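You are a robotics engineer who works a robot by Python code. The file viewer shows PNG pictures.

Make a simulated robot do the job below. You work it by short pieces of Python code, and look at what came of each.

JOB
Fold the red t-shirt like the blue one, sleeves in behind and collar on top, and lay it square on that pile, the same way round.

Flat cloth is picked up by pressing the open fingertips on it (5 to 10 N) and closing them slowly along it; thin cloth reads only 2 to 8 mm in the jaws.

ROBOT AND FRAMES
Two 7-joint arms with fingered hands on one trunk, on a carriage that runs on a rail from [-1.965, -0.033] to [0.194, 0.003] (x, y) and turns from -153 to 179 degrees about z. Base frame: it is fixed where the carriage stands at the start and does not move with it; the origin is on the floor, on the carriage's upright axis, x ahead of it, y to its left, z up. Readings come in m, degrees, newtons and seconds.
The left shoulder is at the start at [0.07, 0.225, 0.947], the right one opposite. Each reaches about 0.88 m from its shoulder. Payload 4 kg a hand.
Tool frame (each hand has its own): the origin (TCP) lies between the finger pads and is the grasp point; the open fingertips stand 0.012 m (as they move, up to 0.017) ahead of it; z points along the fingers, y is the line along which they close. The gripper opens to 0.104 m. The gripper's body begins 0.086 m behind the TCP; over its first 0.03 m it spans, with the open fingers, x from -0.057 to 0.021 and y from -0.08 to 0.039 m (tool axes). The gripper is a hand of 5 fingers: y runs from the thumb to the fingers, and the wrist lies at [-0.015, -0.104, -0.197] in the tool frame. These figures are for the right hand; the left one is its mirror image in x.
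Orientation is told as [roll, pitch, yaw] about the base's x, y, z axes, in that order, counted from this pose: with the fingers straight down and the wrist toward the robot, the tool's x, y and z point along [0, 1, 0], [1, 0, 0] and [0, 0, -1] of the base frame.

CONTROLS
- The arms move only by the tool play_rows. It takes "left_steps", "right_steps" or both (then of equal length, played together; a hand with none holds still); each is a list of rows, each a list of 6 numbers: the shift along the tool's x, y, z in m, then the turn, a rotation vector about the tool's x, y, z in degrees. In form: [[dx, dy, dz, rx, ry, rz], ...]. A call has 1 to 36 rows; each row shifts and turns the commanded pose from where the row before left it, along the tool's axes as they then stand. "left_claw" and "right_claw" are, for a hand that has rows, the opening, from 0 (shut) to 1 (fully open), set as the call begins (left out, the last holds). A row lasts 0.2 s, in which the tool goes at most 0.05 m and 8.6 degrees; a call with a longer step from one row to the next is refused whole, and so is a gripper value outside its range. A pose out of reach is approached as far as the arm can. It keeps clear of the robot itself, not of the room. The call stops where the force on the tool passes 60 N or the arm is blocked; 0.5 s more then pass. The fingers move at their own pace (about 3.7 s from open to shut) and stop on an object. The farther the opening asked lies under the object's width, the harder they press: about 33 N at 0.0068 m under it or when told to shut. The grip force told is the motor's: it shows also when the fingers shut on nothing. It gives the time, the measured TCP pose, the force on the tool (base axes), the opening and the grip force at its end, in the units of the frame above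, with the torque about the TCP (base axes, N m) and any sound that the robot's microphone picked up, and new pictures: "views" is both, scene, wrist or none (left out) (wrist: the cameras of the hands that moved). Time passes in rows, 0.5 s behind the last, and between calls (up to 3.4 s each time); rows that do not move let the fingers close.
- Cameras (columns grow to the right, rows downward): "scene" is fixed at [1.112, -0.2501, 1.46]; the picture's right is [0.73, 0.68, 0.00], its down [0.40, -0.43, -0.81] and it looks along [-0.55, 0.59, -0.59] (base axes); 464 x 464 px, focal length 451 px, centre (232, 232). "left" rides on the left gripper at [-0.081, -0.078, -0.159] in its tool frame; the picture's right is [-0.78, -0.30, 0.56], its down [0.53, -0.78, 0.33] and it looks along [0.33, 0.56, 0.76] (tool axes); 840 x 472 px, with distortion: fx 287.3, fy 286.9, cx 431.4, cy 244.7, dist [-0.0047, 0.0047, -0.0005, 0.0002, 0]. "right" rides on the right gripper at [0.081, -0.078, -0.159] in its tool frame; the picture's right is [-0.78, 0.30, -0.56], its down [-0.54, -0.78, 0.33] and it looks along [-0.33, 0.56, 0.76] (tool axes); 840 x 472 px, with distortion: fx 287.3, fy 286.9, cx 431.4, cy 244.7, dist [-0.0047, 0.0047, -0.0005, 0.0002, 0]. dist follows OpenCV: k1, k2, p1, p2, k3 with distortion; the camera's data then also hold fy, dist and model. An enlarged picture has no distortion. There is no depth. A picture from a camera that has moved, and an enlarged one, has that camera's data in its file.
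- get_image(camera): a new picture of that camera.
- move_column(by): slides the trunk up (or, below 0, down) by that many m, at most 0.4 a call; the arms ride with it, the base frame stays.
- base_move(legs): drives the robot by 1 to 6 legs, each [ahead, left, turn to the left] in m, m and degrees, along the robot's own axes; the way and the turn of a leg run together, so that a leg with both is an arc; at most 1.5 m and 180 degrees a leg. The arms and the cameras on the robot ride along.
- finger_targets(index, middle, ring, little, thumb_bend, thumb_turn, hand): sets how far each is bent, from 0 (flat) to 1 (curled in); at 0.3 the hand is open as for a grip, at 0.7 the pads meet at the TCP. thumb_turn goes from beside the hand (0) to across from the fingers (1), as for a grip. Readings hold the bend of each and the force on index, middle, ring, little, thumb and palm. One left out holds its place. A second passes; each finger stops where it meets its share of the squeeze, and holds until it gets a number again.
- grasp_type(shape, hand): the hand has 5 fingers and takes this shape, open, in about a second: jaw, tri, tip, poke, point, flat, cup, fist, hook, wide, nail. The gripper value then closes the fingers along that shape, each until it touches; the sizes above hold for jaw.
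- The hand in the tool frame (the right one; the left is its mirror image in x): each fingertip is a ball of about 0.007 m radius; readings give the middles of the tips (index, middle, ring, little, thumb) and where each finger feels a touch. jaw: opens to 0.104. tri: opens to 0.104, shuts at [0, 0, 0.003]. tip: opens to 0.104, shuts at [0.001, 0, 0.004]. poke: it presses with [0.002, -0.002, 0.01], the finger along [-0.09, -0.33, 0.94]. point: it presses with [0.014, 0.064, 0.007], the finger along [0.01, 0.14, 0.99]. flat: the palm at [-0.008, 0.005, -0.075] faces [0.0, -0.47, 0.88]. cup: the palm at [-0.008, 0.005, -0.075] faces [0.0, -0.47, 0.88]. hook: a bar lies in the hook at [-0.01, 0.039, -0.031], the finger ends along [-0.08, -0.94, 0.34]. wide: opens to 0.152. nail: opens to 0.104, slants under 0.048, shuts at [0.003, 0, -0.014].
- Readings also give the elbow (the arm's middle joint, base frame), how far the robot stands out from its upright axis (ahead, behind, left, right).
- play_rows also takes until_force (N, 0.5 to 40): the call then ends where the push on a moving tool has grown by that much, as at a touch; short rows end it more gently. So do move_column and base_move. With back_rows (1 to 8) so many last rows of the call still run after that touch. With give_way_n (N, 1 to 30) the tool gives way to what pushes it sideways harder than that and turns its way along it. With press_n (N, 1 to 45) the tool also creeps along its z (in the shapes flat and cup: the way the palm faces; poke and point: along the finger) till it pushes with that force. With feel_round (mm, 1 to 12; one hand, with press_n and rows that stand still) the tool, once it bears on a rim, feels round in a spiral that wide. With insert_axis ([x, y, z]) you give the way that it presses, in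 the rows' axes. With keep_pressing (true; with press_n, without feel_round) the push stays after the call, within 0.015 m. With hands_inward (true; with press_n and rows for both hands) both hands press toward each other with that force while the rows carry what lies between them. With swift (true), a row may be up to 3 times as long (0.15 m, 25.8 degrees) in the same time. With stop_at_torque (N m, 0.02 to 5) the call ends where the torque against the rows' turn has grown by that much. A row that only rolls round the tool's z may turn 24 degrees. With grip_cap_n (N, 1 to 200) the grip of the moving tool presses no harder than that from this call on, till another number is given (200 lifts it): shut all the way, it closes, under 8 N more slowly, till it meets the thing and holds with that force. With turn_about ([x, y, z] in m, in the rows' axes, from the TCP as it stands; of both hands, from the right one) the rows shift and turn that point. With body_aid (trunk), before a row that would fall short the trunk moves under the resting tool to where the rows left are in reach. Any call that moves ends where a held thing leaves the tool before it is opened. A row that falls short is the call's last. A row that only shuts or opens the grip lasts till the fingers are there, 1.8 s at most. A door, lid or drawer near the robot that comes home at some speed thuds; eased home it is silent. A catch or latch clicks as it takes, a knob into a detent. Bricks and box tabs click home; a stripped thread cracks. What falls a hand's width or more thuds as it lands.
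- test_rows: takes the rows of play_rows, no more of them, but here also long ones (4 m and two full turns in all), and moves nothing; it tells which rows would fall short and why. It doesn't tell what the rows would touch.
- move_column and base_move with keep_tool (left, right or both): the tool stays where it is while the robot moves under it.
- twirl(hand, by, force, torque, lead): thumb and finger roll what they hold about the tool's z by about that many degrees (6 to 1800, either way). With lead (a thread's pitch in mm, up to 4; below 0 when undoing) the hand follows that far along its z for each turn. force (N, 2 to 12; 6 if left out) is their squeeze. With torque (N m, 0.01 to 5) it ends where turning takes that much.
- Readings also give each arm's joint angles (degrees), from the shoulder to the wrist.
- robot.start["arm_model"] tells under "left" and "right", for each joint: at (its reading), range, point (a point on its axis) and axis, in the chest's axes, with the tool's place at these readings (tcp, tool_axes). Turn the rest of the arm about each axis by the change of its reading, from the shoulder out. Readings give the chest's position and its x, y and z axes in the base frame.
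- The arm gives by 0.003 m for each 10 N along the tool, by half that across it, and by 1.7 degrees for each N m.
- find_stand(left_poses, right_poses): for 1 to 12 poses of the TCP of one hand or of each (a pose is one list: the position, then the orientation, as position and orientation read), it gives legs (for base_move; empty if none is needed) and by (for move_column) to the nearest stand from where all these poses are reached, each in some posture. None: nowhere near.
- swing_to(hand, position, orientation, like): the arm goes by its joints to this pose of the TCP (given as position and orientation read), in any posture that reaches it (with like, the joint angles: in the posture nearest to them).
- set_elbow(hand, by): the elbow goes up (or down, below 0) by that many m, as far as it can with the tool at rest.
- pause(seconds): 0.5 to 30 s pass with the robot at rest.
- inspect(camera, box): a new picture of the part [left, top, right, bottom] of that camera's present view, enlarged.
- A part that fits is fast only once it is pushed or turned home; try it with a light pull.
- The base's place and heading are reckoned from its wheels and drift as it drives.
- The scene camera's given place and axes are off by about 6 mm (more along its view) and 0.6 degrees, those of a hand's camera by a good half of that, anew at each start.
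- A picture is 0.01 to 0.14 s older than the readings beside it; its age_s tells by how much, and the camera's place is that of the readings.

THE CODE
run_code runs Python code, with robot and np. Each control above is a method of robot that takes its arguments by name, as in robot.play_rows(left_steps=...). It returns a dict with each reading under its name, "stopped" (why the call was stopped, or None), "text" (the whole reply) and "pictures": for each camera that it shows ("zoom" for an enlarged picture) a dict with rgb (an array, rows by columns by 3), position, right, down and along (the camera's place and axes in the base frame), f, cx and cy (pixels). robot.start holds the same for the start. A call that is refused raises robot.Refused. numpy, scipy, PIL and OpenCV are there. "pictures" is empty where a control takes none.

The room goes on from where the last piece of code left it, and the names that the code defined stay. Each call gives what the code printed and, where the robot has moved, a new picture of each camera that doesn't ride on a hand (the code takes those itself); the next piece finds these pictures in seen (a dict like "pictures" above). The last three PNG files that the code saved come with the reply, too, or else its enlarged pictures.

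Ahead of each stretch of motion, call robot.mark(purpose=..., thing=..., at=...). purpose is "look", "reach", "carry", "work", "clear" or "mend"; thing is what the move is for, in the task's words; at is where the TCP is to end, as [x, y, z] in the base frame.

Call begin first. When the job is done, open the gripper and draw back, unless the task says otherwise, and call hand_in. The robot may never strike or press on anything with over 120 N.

Request:
begin()

```text
The code runs in /workdir/runs/start0.
time_s: 0.0
left_position: [0.4126, 0.4469, 1.0436]
left_orientation: [0.0, 0.0, 0.0]
left_wrist_force: [0.0, 0.0, 0.0]
left_torque: [0.0, 0.0, 0.0]
left_gripper_width: 0.1036
left_gripper_force: 0.0
left_shape: jaw
left_bend: [0.3, 0.3, 0.3, 0.3, 0.3, 0.97]
left_finger forces: [0.0, 0.0, 0.0, 0.0, 0.0, 0.0]
left_fingertips: [[-0.0058, 0.0583, 0.0028], [0.0105, 0.059, 0.0043], [0.0286, 0.0603, 0.0001], [0.0431, 0.0576, -0.0182], [0.0001, -0.0585, 0.0019]]
left_joint angles: [16.5, 108.5, 22.4, 102.0, 107.1, -87.2, 18.4]
left_elbow: [0.055, 0.545, 1.062]
right_position: [0.5163, -0.0169, 1.1031]
right_orientation: [0.0, 0.0, 0.0]
right_wrist_force: [0.0, 0.0, 0.0]
right_torque: [0.0, 0.0, 0.0]
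right_gripper_width: 0.1036
right_gripper_force: 0.0
right_shape: jaw
right_bend: [0.3, 0.3, 0.3, 0.3, 0.3, 0.97]
right_finger forces: [0.0, 0.0, 0.0, 0.0, 0.0, 0.0]
right_fingertips: [[0.0061, 0.0578, 0.0034], [-0.0105, 0.0589, 0.0041], [-0.0277, 0.059, -0.0003], [-0.0429, 0.057, -0.0195], [0.0002, -0.0595, 0.0021]]
right_joint angles: [132.6, 17.5, -84.9, 80.9, -85.8, 97.4, -116.1]
right_elbow: [0.312, -0.308, 1.171]
trunk travel left (down, up): [-0.442, 0.498]
robot x, y, heading: [-0.0013, -0.0011, 0.1]
stands out: [0.59, 2.19, 0.62, 0.38]
chest position: [-0.0, -0.0, 0.9465]
chest axes: [[1.0, 0.0, 0.0], [0.0, 1.0, 0.0], [0.0, 0.0, 1.0]]
at 0 s; pictures: scene
```

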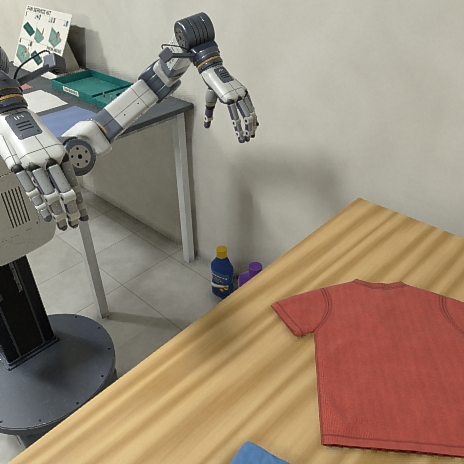

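```python
from PIL import Image
import json
print({k:v for k,v in robot.start.items() if k not in ('pictures','text')})
P={}
for c in ['scene','left','right']:
    r=robot.get_image(camera=c)
    p=r['pictures'][c]; P[c]=p
    print(c,{k:v for k,v in p.items() if k!='rgb'})
    im=Image.fromarray(p['rgb'])
    if c=='scene': im=im.resize((928,928),Image.LANCZOS)
    im.save(f'{c}.png')
```

```text
{'stopped': None, 'time_s': 0.0, 'left_position': [0.4126, 0.4469, 1.0436], 'left_orientation': [0.0, 0.0, 0.0], 'left_wrist_force': [0.0, 0.0, 0.0], 'left_torque': [0.0, 0.0, 0.0], 'left_gripper_width': 0.1036, 'left_gripper_force': 0.0, 'left_shape': 'jaw', 'left_bend': [0.3, 0.3, 0.3, 0.3, 0.3, 0.97], 'left_finger forces': [0.0, 0.0, 0.0, 0.0, 0.0, 0.0], 'left_fingertips': [[-0.0058, 0.0583, 0.0028], [0.0105, 0.059, 0.0043], [0.0286, 0.0603, 0.0001], [0.0431, 0.0576, -0.0182], [0.0001, -0.0585, 0.0019]], 'left_joint angles': [16.5, 108.5, 22.4, 102.0, 107.1, -87.2, 18.4], 'left_elbow': [0.055, 0.545, 1.062], 'right_position': [0.5163, -0.0169, 1.1031], 'right_orientation': [0.0, 0.0, 0.0], 'right_wrist_force': [0.0, 0.0, 0.0], 'right_torque': [0.0, 0.0, 0.0], 'right_gripper_width': 0.1036, 'right_gripper_force': 0.0, 'right_shape': 'jaw', 'right_bend': [0.3, 0.3, 0.3, 0.3, 0.3, 0.97], 'right_finger forces': [0.0, 0.0, 0.0, 0.0, 0.0, 0.0], 'right_fingertips': [[0.0061, 0.0578, 0.0034], [-0.0105, 0.0589, 0.0041], [-0.0277, 0.059, -0.0003], [-0.0429, 0.057, -0.0195], [0.0002, -0.0595, 0.0021]], 'right_joint angles': [132.6, 17.5, -84.9, 80.9, -85.8, 97.4, -116.1], 'right_elbow': [0.312, -0.308, 1.171], 'trunk travel left (down, up)': [-0.442, 0.498], 'robot x, y, heading': [-0.0013, -0.0011, 0.1], 'stands out': [0.59, 2.19, 0.62, 0.38], 'chest position': [-0.0, -0.0, 0.9465],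 'chest axes': [[1.0, 0.0, 0.0], [0.0, 1.0, 0.0], [0.0, 0.0, 1.0]], 'arm_model': {'left': {'at': [16.5, 108.48, 22.38, 102.03, 107.1, -87.21, 18.44], 'range': [[-66.0, 170.0], [-23.0, 147.0], [-147.0, 147.0], [2.0, 144.0], [-164.0, 164.0], [-115.0, 115.0], [-172.0, 172.0]], 'point': [[0.07, 0.155, 0.0], [0.07, 0.225, 0.0], [0.0608, 0.3217, 0.031], [0.0551, 0.545, 0.1155], [0.137, 0.5307, 0.1785], [0.308, 0.462, 0.2943], [0.3411, 0.462, 0.2504]], 'axis': [[0.0, -1.0, 0.0], [0.9588, 0.0, 0.284], [0.09, -0.9484, -0.304], [0.6141, 0.2932, -0.7328], [-0.7856, 0.3158, -0.5321], [-0.2527, -0.9487, -0.19], [-0.6023, 0.0006, 0.7983]], 'slides': [False, False, False, False, False, False, False], 'tcp': [0.4125, 0.4469, 0.0971], 'tool_axes': [[0.0002, 1.0, -0.0006], [1.0, -0.0002, 0.0006], [0.0006, -0.0006, -1.0]]}, 'right': {'at': [132.56, 17.47, -84.93, 80.87, -85.79, 97.44, -116.09], 'range': [[-66.0, 170.0], [-23.0, 147.0], [-147.0, 147.0], [2.0, 144.0], [-164.0, 164.0], [-115.0, 115.0], [-172.0, 172.0]], 'point': [[0.07, -0.155, 0.0], [0.07, -0.225, 0.0], [0.1417, -0.2556, 0.0658], [0.3121, -0.3081, 0.2247], [0.3531, -0.2258, 0.2741], [0.4118, -0.032, 0.3538], [0.4449, -0.032, 0.3099]], 'axis': [[0.0, -1.0, 0.0], [0.6764, 0.0, -0.7365], [0.7026, -0.3001, 0.6452], [-0.6933, -0.0843, 0.7157], [0.2699, 0.8905, 0.3663], [-0.7173, 0.4397, -0.5405], [0.602, 0.0006, -0.7985]], 'slides': [False, False, False, False, False, False, False], 'tcp': [0.5163, -0.0169, 0.1566], 'tool_axes': [[-0.0004, 1.0, 0.0004], [1.0, 0.0004, 0.0003], [0.0003, 0.0004, -1.0]]}}}
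scene {'position': array([ 1.112 , -0.2501,  1.46  ]), 'right': array([0.7306, 0.6828, 0.    ]), 'down': array([ 0.4027, -0.4308, -0.8076]), 'along': array([-0.5515,  0.59  , -0.5897]), 'f': 450.9, 'cx': 232.0, 'cy': 232.0, 'age_s': 0.09}
left {'position': array([0.3346, 0.3657, 1.2022]), 'right': array([-0.2946, -0.7769, -0.5565]), 'down': array([-0.7767,  0.5339, -0.3341]), 'along': array([ 0.5567,  0.3337, -0.7607]), 'f': 287.3, 'cx': 431.4, 'cy': 244.7, 'fy': 286.9, 'dist': array([-0.0047,  0.0047, -0.0005,  0.0002,  0.    ]), 'model': 'radial', 'age_s': 0.093}
right {'position': array([0.4382, 0.0636, 1.2608]), 'right': array([ 0.2964, -0.7756,  0.5573]), 'down': array([-0.7756, -0.536 , -0.3334]), 'along': array([ 0.5573, -0.3334, -0.7604]), 'f': 287.3, 'cx': 431.4, 'cy': 244.7, 'fy': 286.9, 'dist': array([-0.0047,  0.0047, -0.0005,  0.0002,  0.    ]), 'model': 'radial', 'age_s': 0.102}
at 0 s; pictures: scene.png, left.png, right.png
```

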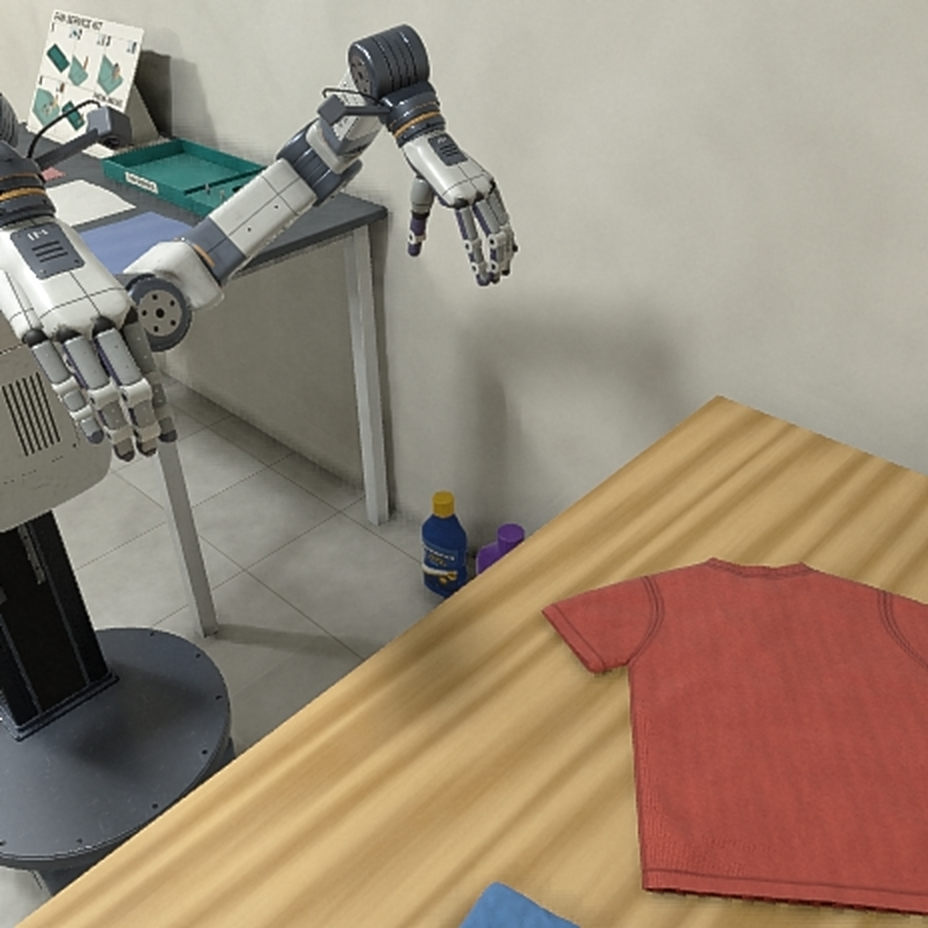

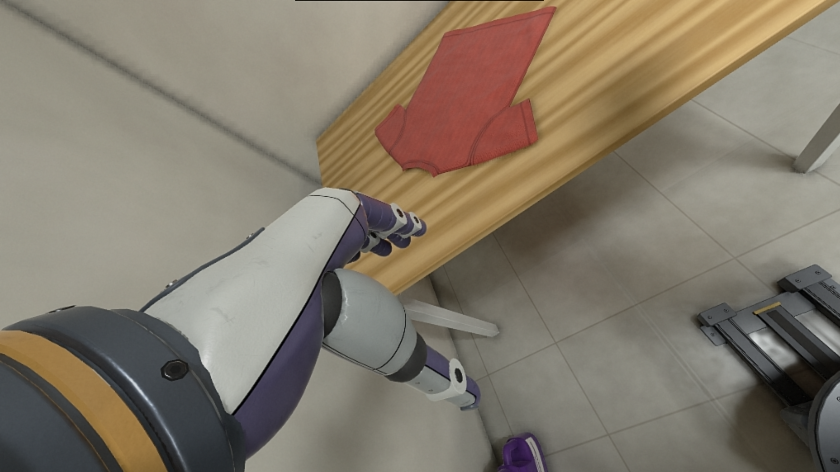

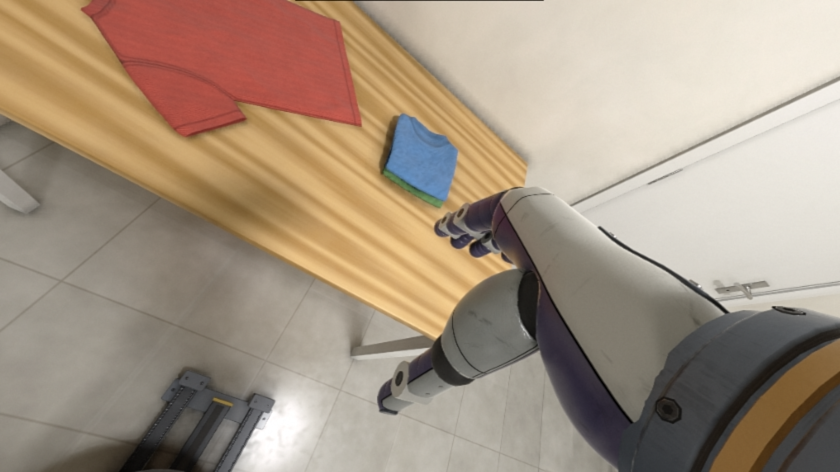

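```python
Z={}
def zoom(c,box,name):
    r=robot.inspect(camera=c,box=box)
    p=r['pictures']['zoom']; Z[name]=p
    Image.fromarray(p['rgb']).save(name+'.png')
    print(name,p['rgb'].shape,{k:v for k,v in p.items() if k!='rgb'})
    return p
zoom('right',[360,95,480,215],'z_pile')
zoom('left',[360,0,570,190],'z_lred')
zoom('right',[70,0,380,150],'z_rred')
```

```text
z_pile (475, 840, 3) {'position': array([0.4382, 0.0636, 1.2608]), 'right': array([ 0.2964, -0.7756,  0.5573]), 'down': array([-0.7756, -0.536 , -0.3334]), 'along': array([ 0.5573, -0.3334, -0.7604]), 'f': 1134.6, 'cx': 464.9, 'cy': 592.0, 'age_s': 0.102}
z_lred (475, 840, 3) {'position': array([0.3346, 0.3657, 1.2022]), 'right': array([-0.2946, -0.7769, -0.5565]), 'down': array([-0.7767,  0.5339, -0.3341]), 'along': array([ 0.5567,  0.3337, -0.7607]), 'f': 717.4, 'cx': 336.0, 'cy': 611.1, 'age_s': 0.093}
z_rred (475, 840, 3) {'position': array([0.4382, 0.0636, 1.2608]), 'right': array([ 0.2964, -0.7756,  0.5573]), 'down': array([-0.7756, -0.536 , -0.3334]), 'along': array([ 0.5573, -0.3334, -0.7604]), 'f': 783.1, 'cx': 980.1, 'cy': 667.0, 'age_s': 0.102}
at 0 s; pictures: z_pile.png, z_lred.png, z_rred.png
```

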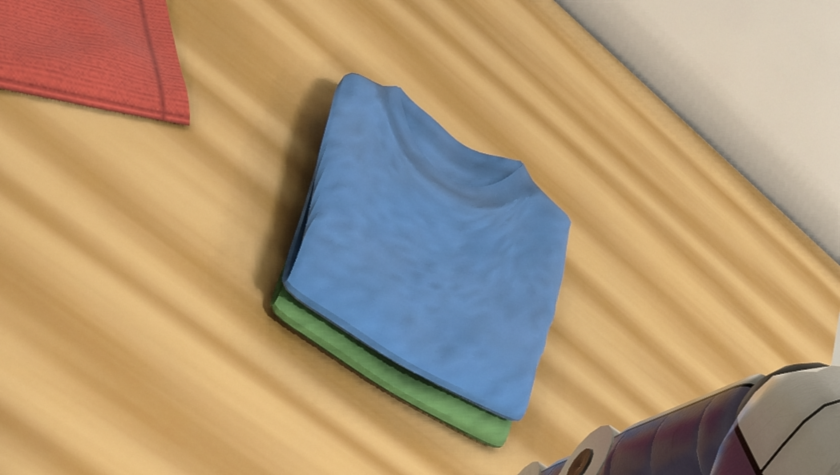

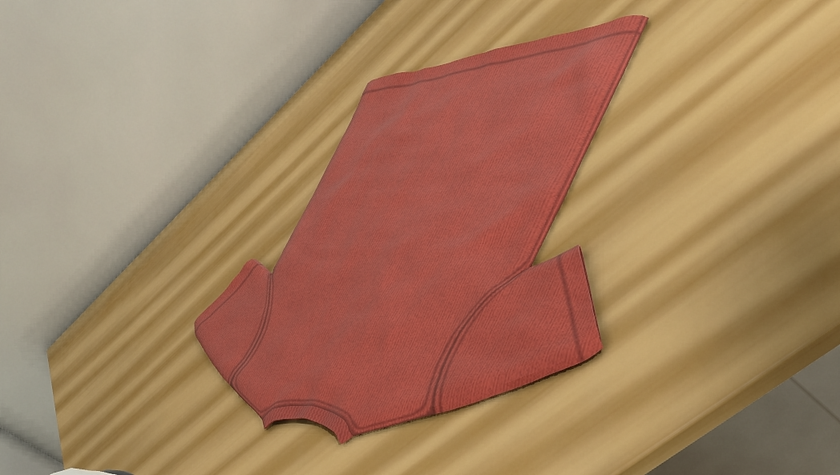

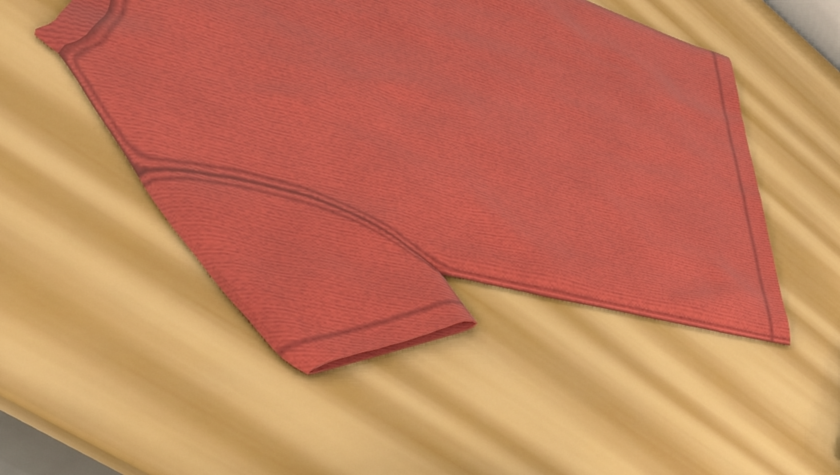

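```python
import cv2
def ray(p,u,v):
    x=(u-p['cx'])/p['f']; y=(v-p['cy'])/p.get('fy',p['f'])
    if 'dist' in p and p['dist'] is not None:
        K=np.array([[p['f'],0,p['cx']],[0,p['fy'],p['cy']],[0,0,1]])
        x,y=cv2.undistortPoints(np.array([[[u,v]]],float),K,np.array(p['dist']))[0,0]
    d=np.array(p['along'])+x*np.array(p['right'])+y*np.array(p['down'])
    return np.array(p['position']),d/np.linalg.norm(d)
def tri(obs):
    A=np.zeros((3,3));b=np.zeros(3)
    rs=[ray(*o) for o in obs]
    for o,d in rs:
        M=np.eye(3)-np.outer(d,d);A+=M;b+=M@o
    X=np.linalg.solve(A,b)
    return X,[round(float(np.linalg.norm(np.cross(X-o,d))),4) for o,d in rs]
def onz(p,u,v,z):
    o,d=ray(p,u,v);return o+d*(z-o[2])/d[2]
def proj(p,X):
    X=np.asarray(X,float);d=X-np.array(p['position'])
    zc=d@np.array(p['along']);x=d@np.array(p['right'])/zc;y=d@np.array(p['down'])/zc
    if 'dist' in p and p['dist'] is not None:
        k1,k2,p1,p2,k3=p['dist'];r2=x*x+y*y;f=1+k1*r2+k2*r2*r2+k3*r2**3
        x,y=x*f+2*p1*x*y+p2*(r2+2*x*x),y*f+p1*(r2+2*y*y)+2*p2*x*y
    u=p['cx']+p['f']*x;v=p['cy']+p.get('fy',p['f'])*y
    return np.stack([np.where(zc>0.01,u,-1e4),np.where(zc>0.01,v,-1e4)],-1)
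S=P['scene'];L=Z['z_lred'];R=Z['z_rred']
for n,o in dict(sl_top=[(L,601,351),(R,308,374),(S,542/2,611/2)],sl_bot=[(L,580,246),(R,476,323),(S,596/2,673/2)],hem_n=[(L,648,17),(R,790,345),(S,644/2,889/2)],hem_f=[(L,369,82),(R,731,57)],col=[(L,346,443),(R,36,33),(S,712/2,559/2)],pit=[(L,532,265),(R,445,274),(S,630/2,664/2)]).items():
    print(n,tri(o), tri(o[:2])[0])
print('table corner',tri([(L,48,350),(S,720/2,396/2)]))
```

```text
sl_top (array([0.70456407, 0.2969687 , 0.77198909]), [0.0059, 0.0056, 0.0065]) [0.69363297 0.29262194 0.78405422]
sl_bot (array([0.7980356 , 0.26284343, 0.77636929]), [0.0073, 0.0065, 0.0078]) [0.78193089 0.25863455 0.79056389]
hem_n (array([0.95671171, 0.1116565 , 0.77892139]), [0.0053, 0.0052, 0.0064]) [0.94205294 0.11141055 0.78830598]
hem_f (array([1.17685771, 0.29286704, 0.79318167]), [0.0015, 0.0015]) [1.17685771 0.29286704 0.79318167]
col (array([0.79307238, 0.49602878, 0.77039967]), [0.0067, 0.0072, 0.0046]) [0.77436695 0.4840822  0.78893285]
pit (array([0.8161028 , 0.2953039 , 0.77576585]), [0.0067, 0.0061, 0.0074]) [0.80075574 0.29040586 0.78856125]
table corner (array([0.75914188, 0.54659617, 0.98691411]), [0.0363, 0.0363])
at 0 s; pictures: none, as the robot has not moved
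```

```python
def topdown(p,z,x0=0.4,x1=1.5,y0=-0.6,y1=0.9,res=0.0015,grid=True,step=0.1):
    # picture: up = +x, left = +y
    xs=np.arange(x1,x0,-res);ys=np.arange(y1,y0,-res)
    Y,X=np.meshgrid(ys,xs)
    pts=np.stack([X,Y,np.full_like(X,z)],-1)
    uv=proj(p,pts).astype(np.float32)
    im=cv2.remap(p['rgb'],uv[...,0],uv[...,1],cv2.INTER_CUBIC)
    im=np.ascontiguousarray(im)
    if grid:
        ov=im.copy()
        for x in np.arange(np.ceil(x0/step)*step,x1,step):
            r=int(round((x1-x)/res));cv2.line(ov,(0,r),(im.shape[1],r),(255,255,255),1);cv2.putText(im,f'{x:.2f}',(2,r-2),0,0.4,(0,255,255),1);cv2.putText(ov,f'{x:.2f}',(2,r-2),0,0.4,(0,255,255),1)
        for y in np.arange(np.ceil(y0/step)*step,y1,step):
            c=int(round((y1-y)/res));cv2.line(ov,(c,0),(c,im.shape[0]),(255,255,255),1);cv2.putText(im,f'{y:.2f}',(c+2,12),0,0.4,(0,255,255),1);cv2.putText(ov,f'{y:.2f}',(c+2,12),0,0.4,(0,255,255),1)
        im=cv2.addWeighted(im,0.7,ov,0.3,0)
    return im
for c in P: Image.fromarray(topdown(P[c],0.78)).save(f'td_{c}.png')
```

```text
at 0 s; pictures: td_scene.png, td_left.png, td_right.png
```

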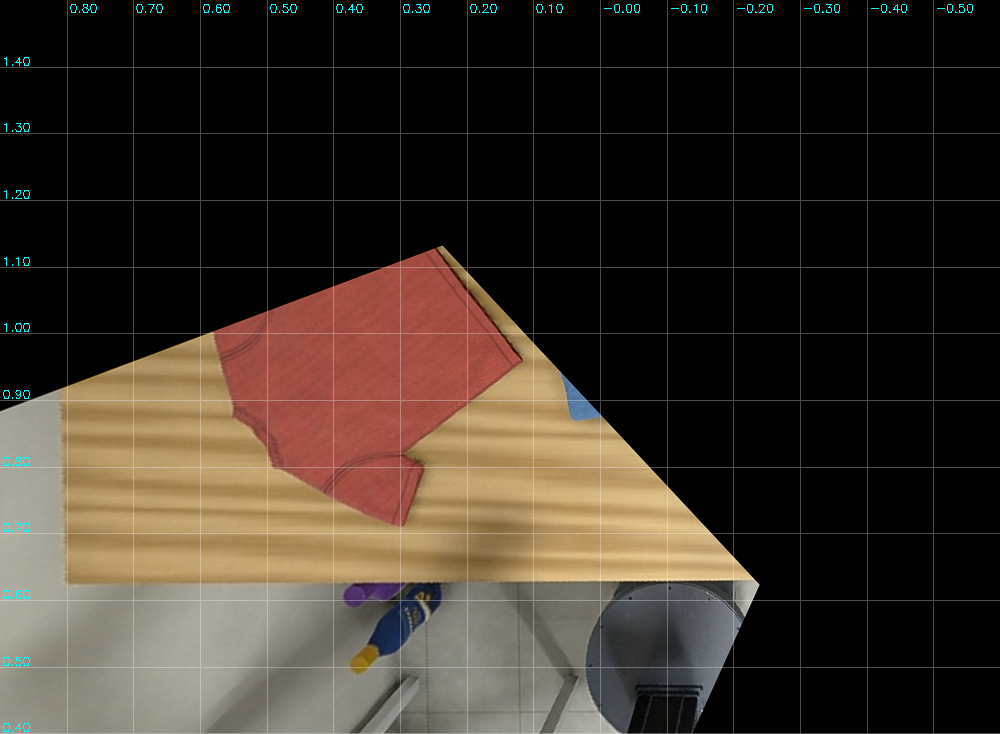

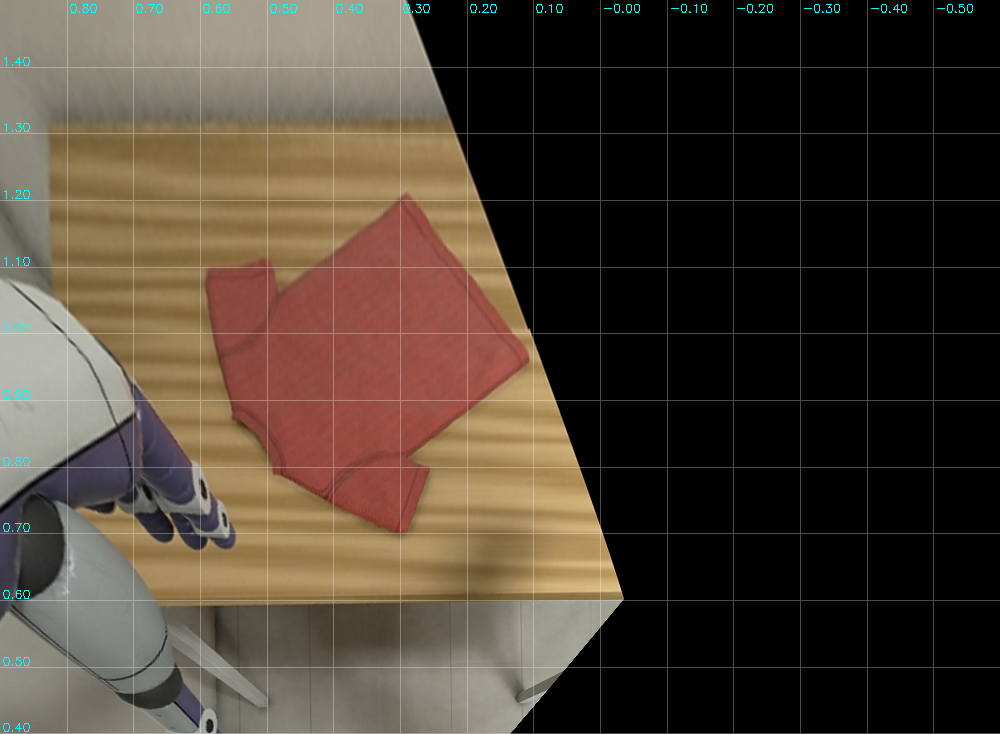

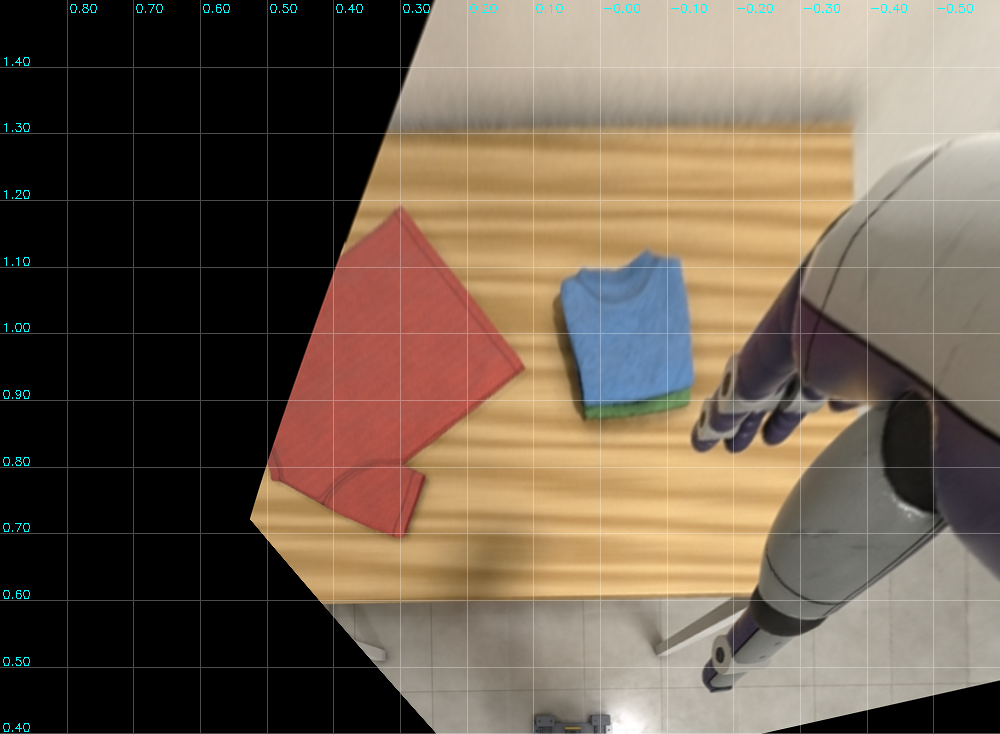

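```python
zoom('scene',[335,255,425,315],'z_col')
zoom('scene',[215,390,345,464],'z_hem')
zoom('left',[390,140,470,190],'z_col2')
```

```text
z_col (464, 464, 3) {'position': array([ 1.112 , -0.2501,  1.46  ]), 'right': array([0.7306, 0.6828, 0.    ]), 'down': array([ 0.4027, -0.4308, -0.8076]), 'along': array([-0.5515,  0.59  , -0.5897]), 'f': 2324.8, 'cx': -531.0, 'cy': -41.2, 'age_s': 0.09}
z_hem (464, 464, 3) {'position': array([ 1.112 , -0.2501,  1.46  ]), 'right': array([0.7306, 0.6828, 0.    ]), 'down': array([ 0.4027, -0.4308, -0.8076]), 'along': array([-0.5515,  0.59  , -0.5897]), 'f': 1609.5, 'cx': 60.7, 'cy': -364.1, 'age_s': 0.09}
z_col2 (475, 840, 3) {'position': array([0.3346, 0.3657, 1.2022]), 'right': array([-0.2946, -0.7769, -0.5565]), 'down': array([-0.7767,  0.5339, -0.3341]), 'along': array([ 0.5567,  0.3337, -0.7607]), 'f': 2720.5, 'cx': 433.2, 'cy': 992.8, 'age_s': 0.093}
at 0 s; pictures: z_col.png, z_hem.png, z_col2.png
```

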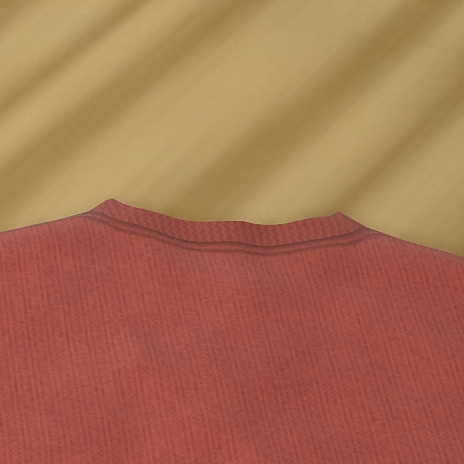

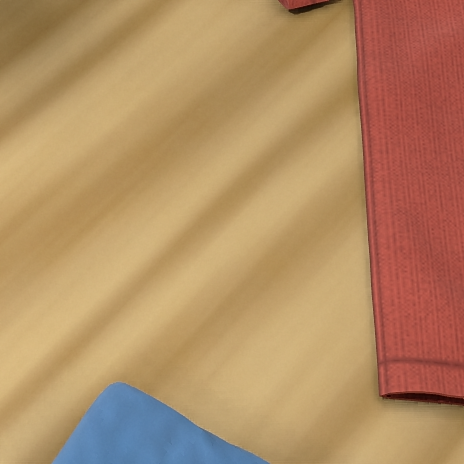

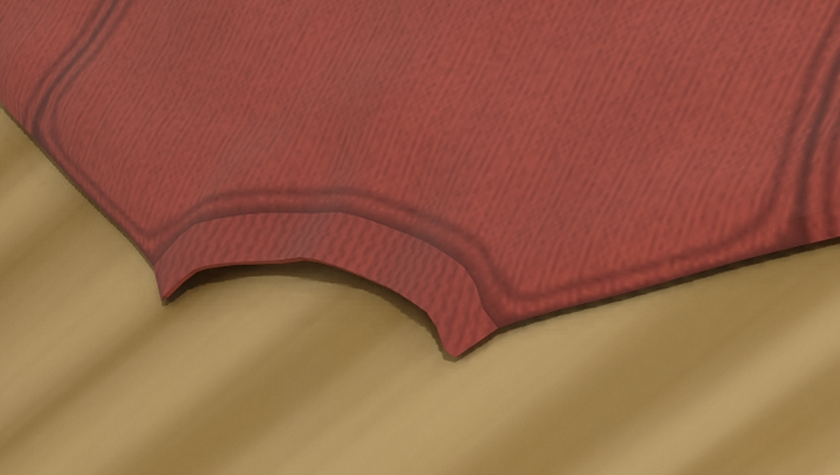

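```python
from scipy.spatial.transform import Rotation as Rot, Slerp
from scipy.optimize import least_squares
print('pile corner',tri([(Z['z_hem'],115,384),(Z['z_pile'],287,283)]))
print('hem corner',tri([(Z['z_hem'],379,394),(Z['z_pile'],189,124)]))
for z in (0.81,0.82,0.83):
    print(z,[np.round(onz(Z['z_pile'],u,v,z)[:2],3).tolist() for u,v in [(287,283),(345,75),(570,220),(523,418),(397,88),(522,162)]])
print('green bottom',[np.round(onz(Z['z_pile'],u,v,0.785)[:2],3).tolist() for u,v in [(272,313),(502,447)]])
R0=np.array([[0,1,0],[1,0,0],[0,0,-1.]])
def Rm(o): return Rot.from_euler('xyz',o,degrees=True).as_matrix()@R0
def Ori(Rr): return Rot.from_matrix(Rr@R0.T).as_euler('xyz',degrees=True)
AM=robot.start['arm_model']
def fk(h,q,full=False):
    m=AM[h];Rr=np.eye(3);t=np.zeros(3);pts=[]
    for i in range(7):
        a=np.array(m['axis'][i]);a=a/np.linalg.norm(a);p=np.array(m['point'][i])
        pts.append(Rr@p+t)
        Ri=Rot.from_rotvec(a*np.radians(q[i]-m['at'][i])).as_matrix()
        t=t+Rr@(p-Ri@p);Rr=Rr@Ri
    T=np.array(m['tool_axes']).T
    out=(Rr@np.array(m['tcp'])+t,Rr@T)
    return out+(np.array(pts),) if full else out
def Rz(d): return Rot.from_euler('z',d,degrees=True).as_matrix()
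def ik(h,pos,Rr,base,q0=None):
    # base: x,y,heading,chest z
    c=np.array([base[0],base[1],base[3]]);B=Rz(base[2])
    pl=B.T@(np.array(pos)-c);Rl=B.T@Rr
    m=AM[h];lo,hi=np.array(m['range']).T
    q0=np.array(m['at'] if q0 is None else q0,float)
    def f(q):
        p,Rq=fk(h,q)
        return np.r_[(p-pl)*100,Rot.from_matrix(Rl.T@Rq).as_rotvec()*20,(q-q0)*0.0005]
    s=least_squares(f,np.clip(q0,lo+2.1,hi-2.1),bounds=(lo+2,hi-2))
    p,Rq,pts=fk(h,s.x,True)
    return s.x,np.linalg.norm(p-pl),np.degrees(np.linalg.norm(Rot.from_matrix(Rl.T@Rq).as_rotvec())),(B@pts.T).T+c
for h in ('left','right'):
    p,Rq,pts=fk(h,AM[h]['at'],True)
    print(h,np.linalg.norm(pts[3]-pts[1]),np.linalg.norm(pts[5]-pts[3]),Rq.T@(pts[5]-p))
    q=list(AM[h]['at'])
    for e in (2,10,20,30,45):
        q[3]=e;pts=fk(h,q,True)[2];print(e,round(np.linalg.norm(pts[5]-pts[1]),3),end='; ')
    print()
# shirt outline from the hand cameras
zt=0.785
for n,(l,r) in dict(sl_top=[(601,351),(308,374)],sl_bot=[(580,246),(476,323)],hem_n=[(648,17),(790,345)],hem_f=[(369,82),(731,57)],col=[(346,443),(36,33)],pit=[(532,265),(445,274)],sh=[(435,415),(142,178)]).items():
    print(n,np.round(onz(L,*l,zt)[:2],3),np.round(onz(R,*r,zt)[:2],3))
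for n,l in dict(fsl_top=(195,326),fsl_bot=(250,260),fpit=(273,274),fsh=(232,387),fcol=(266,429)).items(): print(n,np.round(onz(L,*l,zt)[:2],3))
```

```text
pile corner (array([0.87904594, 0.02736602, 0.80130528]), [0.0042, 0.0042])
hem corner (array([0.95758837, 0.11560713, 0.7738255 ]), [0.0033, 0.0033])
0.81 [[0.868, 0.024], [1.032, 0.059], [1.069, -0.109], [0.896, -0.129], [1.055, 0.029], [1.083, -0.062]]
0.82 [[0.859, 0.025], [1.019, 0.059], [1.055, -0.105], [0.886, -0.125], [1.042, 0.03], [1.068, -0.06]]
0.83 [[0.849, 0.026], [1.006, 0.059], [1.041, -0.101], [0.876, -0.121], [1.028, 0.031], [1.054, -0.057]]
green bottom [[0.868, 0.021], [0.891, -0.134]]
left 0.3405323185837139 0.320650666613996 [ 0.01496078 -0.1043847  -0.19727176]
2 0.661; 10 0.661; 20 0.657; 30 0.648; 45 0.625; 
right 0.3405996330003895 0.3206838162427284 [-0.01497932 -0.10444688 -0.19723739]
2 0.661; 10 0.661; 20 0.657; 30 0.648; 45 0.625; 
sl_top [0.695 0.293] [0.692 0.291]
sl_bot [0.79  0.258] [0.784 0.26 ]
hem_n [0.95  0.109] [0.943 0.111]
hem_f [1.197 0.292] [1.187 0.296]
col [0.779 0.485] [0.777 0.488]
pit [0.807 0.29 ] [0.802 0.291]
sh [0.742 0.411] [0.738 0.408]
fsl_top [1.077 0.586]
fsl_bot [1.099 0.496]
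fpit [1.047 0.479]
fsh [0.945 0.568]
fcol [0.86 0.55]
at 0 s; pictures: none, as the robot has not moved
```

```python
def frame(H,al):
    u=np.array([np.cos(np.radians(al)),np.sin(np.radians(al))]);v=np.array([-u[1],u[0]])
    return lambda a,b,z: np.r_[np.array(H)+a*u+b*v,z]
F0=frame((1.07,0.202),127.7);F1=frame((0.75,0.11),90)
print(F0(0,0.154,0),F0(0.308,0.241,0))
for hd in (12,16,20):
  base=(0.194,0.003,hd,0.9465)
  for h,ps in dict(right=[(F0(.025,.126,.79),[0,0,37.7]),(F1(.025,.126,.81),[0,0,0]),(F1(.025,.03,.81),[0,40,0])],left=[(F0(.295,.21,.79),[0,0,37.7]),(F1(.295,.21,.81),[0,0,0]),(F1(.295,-.05,.81),[0,40,0])]).items():
    q=None
    for p,o in ps:
        q,e,ea,pts=ik(h,p,Rm(o),base,q);print(hd,h,np.round(p,3),np.round(q),round(e,4),round(ea,1),np.round(pts[3],2))
```

```text
[0.94815158 0.10782484 0.        ] [0.6909648  0.29831883 0.        ]
12 right [0.955 0.145 0.79 ] [  95.    6.  -94.   40.  -90.   55. -170.] 0.0002 0.1 [ 0.64 -0.15  0.98]
12 right [0.624 0.135 0.81 ] [ 111.   10.  -98.  115. -106.   94.  -64.] 0.0 0.0 [ 0.63 -0.18  1.07]
12 right [0.72  0.135 0.81 ] [  97.   11.  -86.   69.  -83.   98. -108.] 0.0 0.0 [ 0.65 -0.17  0.99]
12 left [0.723 0.307 0.79 ] [-56. 145.  53. 109.  73. -70. 100.] 0.0 0.0 [0.42 0.47 1.1 ]
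12 left [0.54  0.405 0.81 ] [-48.  89.  62. 135.  79. -69.  35.] 0.0 0.0 [0.16 0.57 0.95]
12 left [0.8   0.405 0.81 ] [-64. 145.  56.  65. 116. -73.  11.] 0.0423 13.5 [0.44 0.47 1.06]
16 right [0.955 0.145 0.79 ] [  95.   14.  -93.   48.  -95.   56. -165.] 0.0 0.0 [ 0.66 -0.16  0.97]
16 right [0.624 0.135 0.81 ] [ 109.   15.  -96.  118. -107.   98.  -63.] 0.0 0.0 [ 0.65 -0.17  1.06]
16 right [0.72  0.135 0.81 ] [  96.   17.  -85.   75.  -84.   99. -105.] 0.0 0.0 [ 0.66 -0.18  0.98]
16 left [0.723 0.307 0.79 ] [-64. 145.  64. 107.  69. -74.  96.] 0.0061 1.8 [0.4  0.48 1.07]
16 left [0.54  0.405 0.81 ] [-57.  97.  68. 132.  79. -65.  36.] 0.0 0.0 [0.16 0.58 0.97]
16 left [0.8   0.405 0.81 ] [-64. 145.  59.  70. 114. -68.  14.] 0.0584 18.3 [0.4  0.49 1.06]
20 right [0.955 0.145 0.79 ] [  96.   22.  -94.   56.  -96.   56. -161.] 0.0 0.0 [ 0.68 -0.18  0.98]
20 right [0.624 0.135 0.81 ] [ 111.   19.  -98.  121. -105.   98.  -60.] 0.0 0.0 [ 0.66 -0.16  1.06]
20 right [0.72  0.135 0.81 ] [  97.   23.  -86.   79.  -82.   98. -103.] 0.0 0.0 [ 0.68 -0.18  0.99]
20 left [0.723 0.307 0.79 ] [-64. 145.  65. 107.  69. -68.  95.] 0.0226 6.4 [0.37 0.5  1.07]
20 left [0.54  0.405 0.81 ] [-57. 104.  67. 130.  80. -61.  38.] 0.0 0.0 [0.15 0.57 0.99]
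20 left [0.8   0.405 0.81 ] [-64. 145.  61.  75. 113. -63.  15.] 0.0757 23.2 [0.37 0.5  1.06]
at 0 s; pictures: none, as the robot has not moved
```

```python
rng=np.random.default_rng(0)
def sols(h,p,o,base,n=40):
    lo,hi=np.array(AM[h]['range']).T;out=[]
    for i in range(n):
        q,e,ea,pts=ik(h,p,Rm(o),base,rng.uniform(lo,hi))
        if e<0.002 and ea<1: out.append((np.min(np.minimum(q-lo,hi-q)),q,pts[3]))
    out.sort(key=lambda t:-t[0]);return out
base=(0.194,0.003,16,0.9465)
for h,p in dict(right=F0(.025,.126,.86),left=F0(.295,.21,.86)).items():
    for m,q,e in sols(h,p,[0,0,37.7],base)[:16]: print(h,round(m),np.round(q),np.round(e,2))
```

```text
right 35 [102.  12. -95.  44.  93. -61.  12.] [ 0.65 -0.15  1.02]
right 35 [ 95.  12. -76.  44.  76. -68.  11.] [ 0.66 -0.15  0.98]
right 28 [ 84.   5. -41.  44.  45. -79.   4.] [ 0.65 -0.12  0.93]
right 28 [ 84.   5. -40.  44.  44. -80.   4.] [ 0.65 -0.11  0.93]
right 24 [ 81.   1. -27.  44.  32. -83.  -0.] [ 0.65 -0.1   0.91]
right 23 [ 81.   0. -26.  44.  31. -83.  -1.] [ 0.65 -0.09  0.91]
right 16 [ 79.  -7.  -8.  44.  13. -86.  -8.] [ 0.63 -0.06  0.9 ]
right 4 [ 101.   12.  -92.   44.  -89.   62. -168.] [ 0.66 -0.15  1.01]
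right 4 [  99.   12.  -86.   44.  -95.   64. -168.] [ 0.66 -0.15  1.  ]
right 3 [ 104.   12. -101.   44.  -81.   58. -169.] [ 0.65 -0.15  1.03]
right 3 [ 105.   12. -102.   44.  -81.   58. -169.] [ 0.65 -0.15  1.03]
right 2 [  93.   11.  -69.   44. -111.   70. -170.] [ 0.66 -0.14  0.97]
right 2 [  93.   11.  -69.   44. -111.   70. -170.] [ 0.66 -0.14  0.97]
left 35 [ 122.   33. -112.  102. -102.   80.  -90.] [0.4  0.47 1.09]
left 35 [ 121.   33. -112.  102.   77.  -80.   90.] [0.4  0.47 1.09]
left 30 [ 125.   32. -117.  102.   80.  -76.   91.] [0.39 0.46 1.11]
left 27 [ 127.   31. -120.  102.   82.  -74.   91.] [0.39 0.46 1.12]
left 21 [ 132.   28. -126.  102.   85.  -69.   92.] [0.39 0.44 1.14]
left 21 [ 132.   28. -126.  102.  -95.   69.  -88.] [0.39 0.44 1.14]
left 9 [  89.   33.  -69.  102.   54. -106.   78.] [0.44 0.48 0.95]
left 7 [ 141.   20. -140.  102.   95.  -57.   92.] [0.38 0.4  1.19]
left 2 [ 144.   16. -145.  102.  -81.   52.  -89.] [0.37 0.38 1.2 ]
left 2 [ 144.   16. -145.  102.  -81.   52.  -89.] [0.37 0.38 1.2 ]
left 2 [  80.   29.  -58.  102.   46. -113.   72.] [0.45 0.47 0.9 ]
left 2 [-64. 145.  76. 102.  74. -84.  89.] [0.4  0.48 1.07]
left 2 [-64. 145.  76. 102.  74. -84.  89.] [0.4  0.48 1.07]
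left 2 [-64. 145.  76. 102.  74. -84.  89.] [0.4  0.48 1.07]
left 2 [-64. 145.  76. 102.  74. -84.  89.] [0.4  0.48 1.07]
left 2 [ 144.   16. -145.  102.  -81.   52.  -89.] [0.37 0.38 1.2 ]
at 0 s; pictures: none, as the robot has not moved
```

```python
def show(r,keys=('position','orientation','wrist_force','gripper_width','gripper_force','joint angles','elbow')):
    global last
    last=r
    print('t',r.get('time_s'),'stopped',r.get('stopped'),'base',r.get('robot x, y, heading'),r.get('chest position'))
    for h in ('left','right'):
        print(' ',h,{k:r.get(f'{h}_{k}') for k in keys})
robot.mark(purpose='reach',thing='red t-shirt',at=[0.955,0.145,0.87])
r=robot.base_move(legs=[[0.195,0.004,0],[0,0,16]])
show(r);print(r['text'])
def grab(tag,cams=('scene','left','right')):
    out={}
    for c in cams:
        p=robot.get_image(camera=c)['pictures'][c];out[c]=p
    H[tag]=out;return out
H={'start':P}
G=grab('base')
for c in ('left','right'): Image.fromarray(G[c]['rgb']).save(c+'.png')
```

```text
t 2.7 stopped None base [0.193, 0.002, 16.1] [0.195, 0.0033, 0.9465]
  left {'position': [0.468, 0.5467, 1.0437], 'orientation': [0.0, 0.0, 16.0], 'wrist_force': [0.1, 0.3, 0.4], 'gripper_width': 0.1036, 'gripper_force': 0.0, 'joint angles': [16.5, 108.5, 22.4, 102.0, 107.1, -87.2, 18.5], 'elbow': [0.097, 0.543, 1.062]}
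  right {'position': [0.696, 0.1296, 1.1031], 'orientation': [0.0, 0.0, 16.1], 'wrist_force': [0.3, 0.2, -0.5], 'gripper_width': 0.1036, 'gripper_force': 0.0, 'joint angles': [132.6, 17.5, -84.9, 80.9, -85.8, 97.4, -116.1], 'elbow': [0.58, -0.206, 1.171]}
time_s: 2.7
left_position: [0.468, 0.5467, 1.0437]
left_orientation: [0.0, 0.0, 16.0]
left_wrist_force: [0.1, 0.3, 0.4]
left_torque: [-0.04, 0.03, -0.03]
left_gripper_width: 0.1036
left_gripper_force: 0.0
left_shape: jaw
left_bend: [0.3, 0.3, 0.3, 0.3, 0.3, 0.97]
left_finger forces: [0.0, 0.0, 0.0, 0.0, 0.0, 0.0]
left_fingertips: [[-0.0058, 0.0583, 0.0028], [0.0105, 0.059, 0.0043], [0.0286, 0.0603, 0.0001], [0.0431, 0.0576, -0.0182], [0.0001, -0.0585, 0.0019]]
left_joint angles: [16.5, 108.5, 22.4, 102.0, 107.1, -87.2, 18.5]
left_elbow: [0.097, 0.543, 1.062]
right_position: [0.696, 0.1296, 1.1031]
right_orientation: [0.0, 0.0, 16.1]
right_wrist_force: [0.3, 0.2, -0.5]
right_torque: [0.0, 0.02, -0.01]
right_gripper_width: 0.1036
right_gripper_force: 0.0
right_shape: jaw
right_bend: [0.3, 0.3, 0.3, 0.3, 0.3, 0.97]
right_finger forces: [0.1, 0.1, 0.0, 0.0, 0.0, 0.0]
right_fingertips: [[0.0061, 0.0578, 0.0034], [-0.0105, 0.0589, 0.0041], [-0.0277, 0.059, -0.0003], [-0.0429, 0.057, -0.0195], [0.0002, -0.0595, 0.0021]]
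right_joint angles: [132.6, 17.5, -84.9, 80.9, -85.8, 97.4, -116.1]
right_elbow: [0.58, -0.206, 1.171]
trunk travel left (down, up): [-0.442, 0.498]
robot x, y, heading: [0.193, 0.002, 16.1]
stands out: [0.59, 2.33, 0.74, 0.38]
chest position: [0.195, 0.0033, 0.9465]
chest axes: [[0.961, 0.2764, -0.0003], [-0.2764, 0.961, 0.0005], [0.0004, -0.0004, 1.0]]
at 3 s; pictures: scene, left.png, right.png
```

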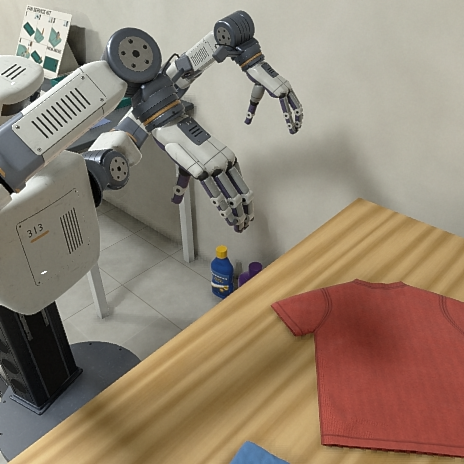

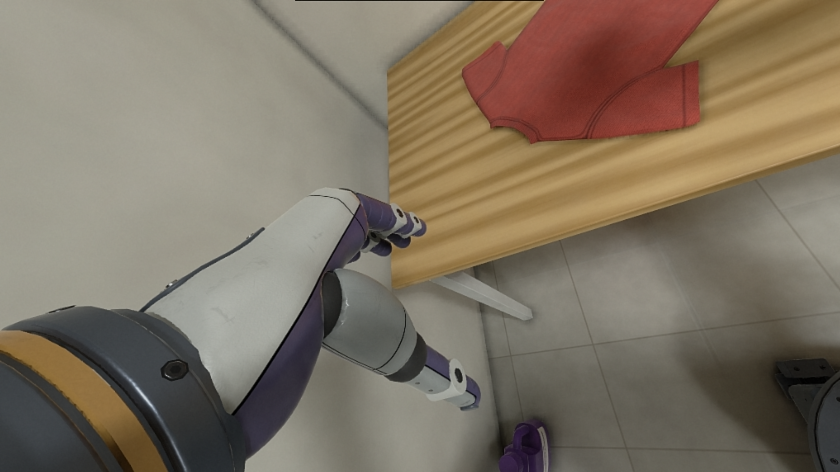

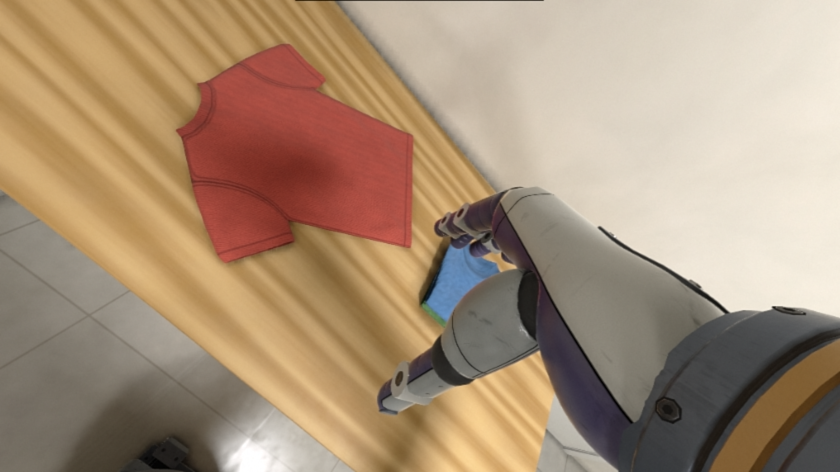

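```python
zoom('right',[165,35,505,275],'b_r')
zoom('left',[450,10,720,160],'b_l')
base=(0.195,0.0033,16.05,0.9465)
def wpts(h,q,base):
    p,Rq,pts=fk(h,q,True);B=Rz(base[2]);c=np.array([base[0],base[1],base[3]])
    return B@p+c,B@Rq,(B@pts.T).T+c
for h,p,like in [('right',F0(.025,.126,.89),[100,12,-92,44,90,-62,12]),('left',F0(.295,.21,.89),[121,33,-112,102,77,-80,90])]:
    q1=ik(h,p,Rm([0,0,37.7]),base,like)[0];q0=np.array(last[h+'_joint angles']);print(h,np.round(q1))
    for s in np.linspace(0,1,9):
        p_,Rq,pts=wpts(h,q0+(q1-q0)*s,base);print(np.round(p_,2),np.round(Ori(Rq)),'wrist',np.round(pts[5],2),'elbow',np.round(pts[3],2))
```

```text
b_r (475, 840, 3) {'position': array([0.5985, 0.1853, 1.2607]), 'right': array([ 0.4991, -0.6636,  0.5573]), 'down': array([-0.5978, -0.7293, -0.333 ]), 'along': array([ 0.6273, -0.1669, -0.7606]), 'f': 566.9, 'cx': 610.4, 'cy': 414.2, 'age_s': 0.09}
b_l (475, 840, 3) {'position': array([0.4156, 0.447 , 1.2022]), 'right': array([-0.0686, -0.8282, -0.5562]), 'down': array([-0.894 ,  0.2986, -0.3342]), 'along': array([ 0.4429,  0.4743, -0.7609]), 'f': 895.0, 'cx': -57.8, 'cy': 734.8, 'age_s': 0.082}
right [103.  11. -91.  41.  91. -64.  10.]
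[0.7  0.13 1.1 ] [ 0. -0. 16.] wrist [0.6  0.09 1.3 ] elbow [ 0.58 -0.21  1.17]
[0.65 0.22 1.11] [34. 17. 20.] wrist [0.64 0.09 1.29] elbow [ 0.59 -0.2   1.16]
[0.63 0.29 1.18] [76. 38. 31.] wrist [0.68 0.09 1.27] elbow [ 0.61 -0.19  1.14]
[0.69 0.31 1.27] [136.  50.  64.] wrist [0.72 0.09 1.25] elbow [ 0.62 -0.18  1.12]
[0.81 0.29 1.31] [-163.   36.   98.] wrist [0.76 0.09 1.22] elbow [ 0.63 -0.17  1.1 ]
[0.94 0.25 1.26] [-121.    9.  104.] wrist [0.79 0.09 1.19] elbow [ 0.63 -0.17  1.08]
[1.02 0.19 1.15] [-82. -14.  89.] wrist [0.83 0.08 1.16] elbow [ 0.64 -0.16  1.07]
[1.02 0.16 1.  ] [-37. -19.  60.] wrist [0.86 0.08 1.13] elbow [ 0.65 -0.15  1.04]
[0.96 0.14 0.89] [-0. -0. 38.] wrist [0.88 0.07 1.09] elbow [ 0.65 -0.15  1.02]
left [ 124.   33. -110.  100.   80.  -82.   87.]
[0.47 0.55 1.04] [-0. -0. 16.] wrist [0.36 0.53 1.24] elbow [0.1  0.54 1.06]
[0.47 0.57 0.99] [-13.   2.  25.] wrist [0.36 0.58 1.18] elbow [0.1  0.56 1.  ]
[0.51 0.56 0.94] [-23.   7.  28.] wrist [0.39 0.6  1.13] elbow [0.12 0.57 0.96]
[0.56 0.52 0.9 ] [-29.  13.  28.] wrist [0.45 0.59 1.09] elbow [0.17 0.58 0.92]
[0.61 0.46 0.88] [-31.  17.  26.] wrist [0.51 0.54 1.07] elbow [0.23 0.58 0.92]
[0.65 0.4  0.87] [-27.  18.  25.] wrist [0.57 0.47 1.07] elbow [0.29 0.57 0.94]
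[0.69 0.34 0.87] [-20.  17.  27.] wrist [0.61 0.39 1.08] elbow [0.34 0.55 0.98]
[0.71 0.31 0.88] [-10.  11.  32.] wrist [0.63 0.31 1.08] elbow [0.38 0.51 1.04]
[0.72 0.31 0.89] [-0. -0. 38.] wrist [0.63 0.25 1.09] elbow [0.39 0.47 1.1 ]
at 3 s; pictures: b_r.png, b_l.png
```

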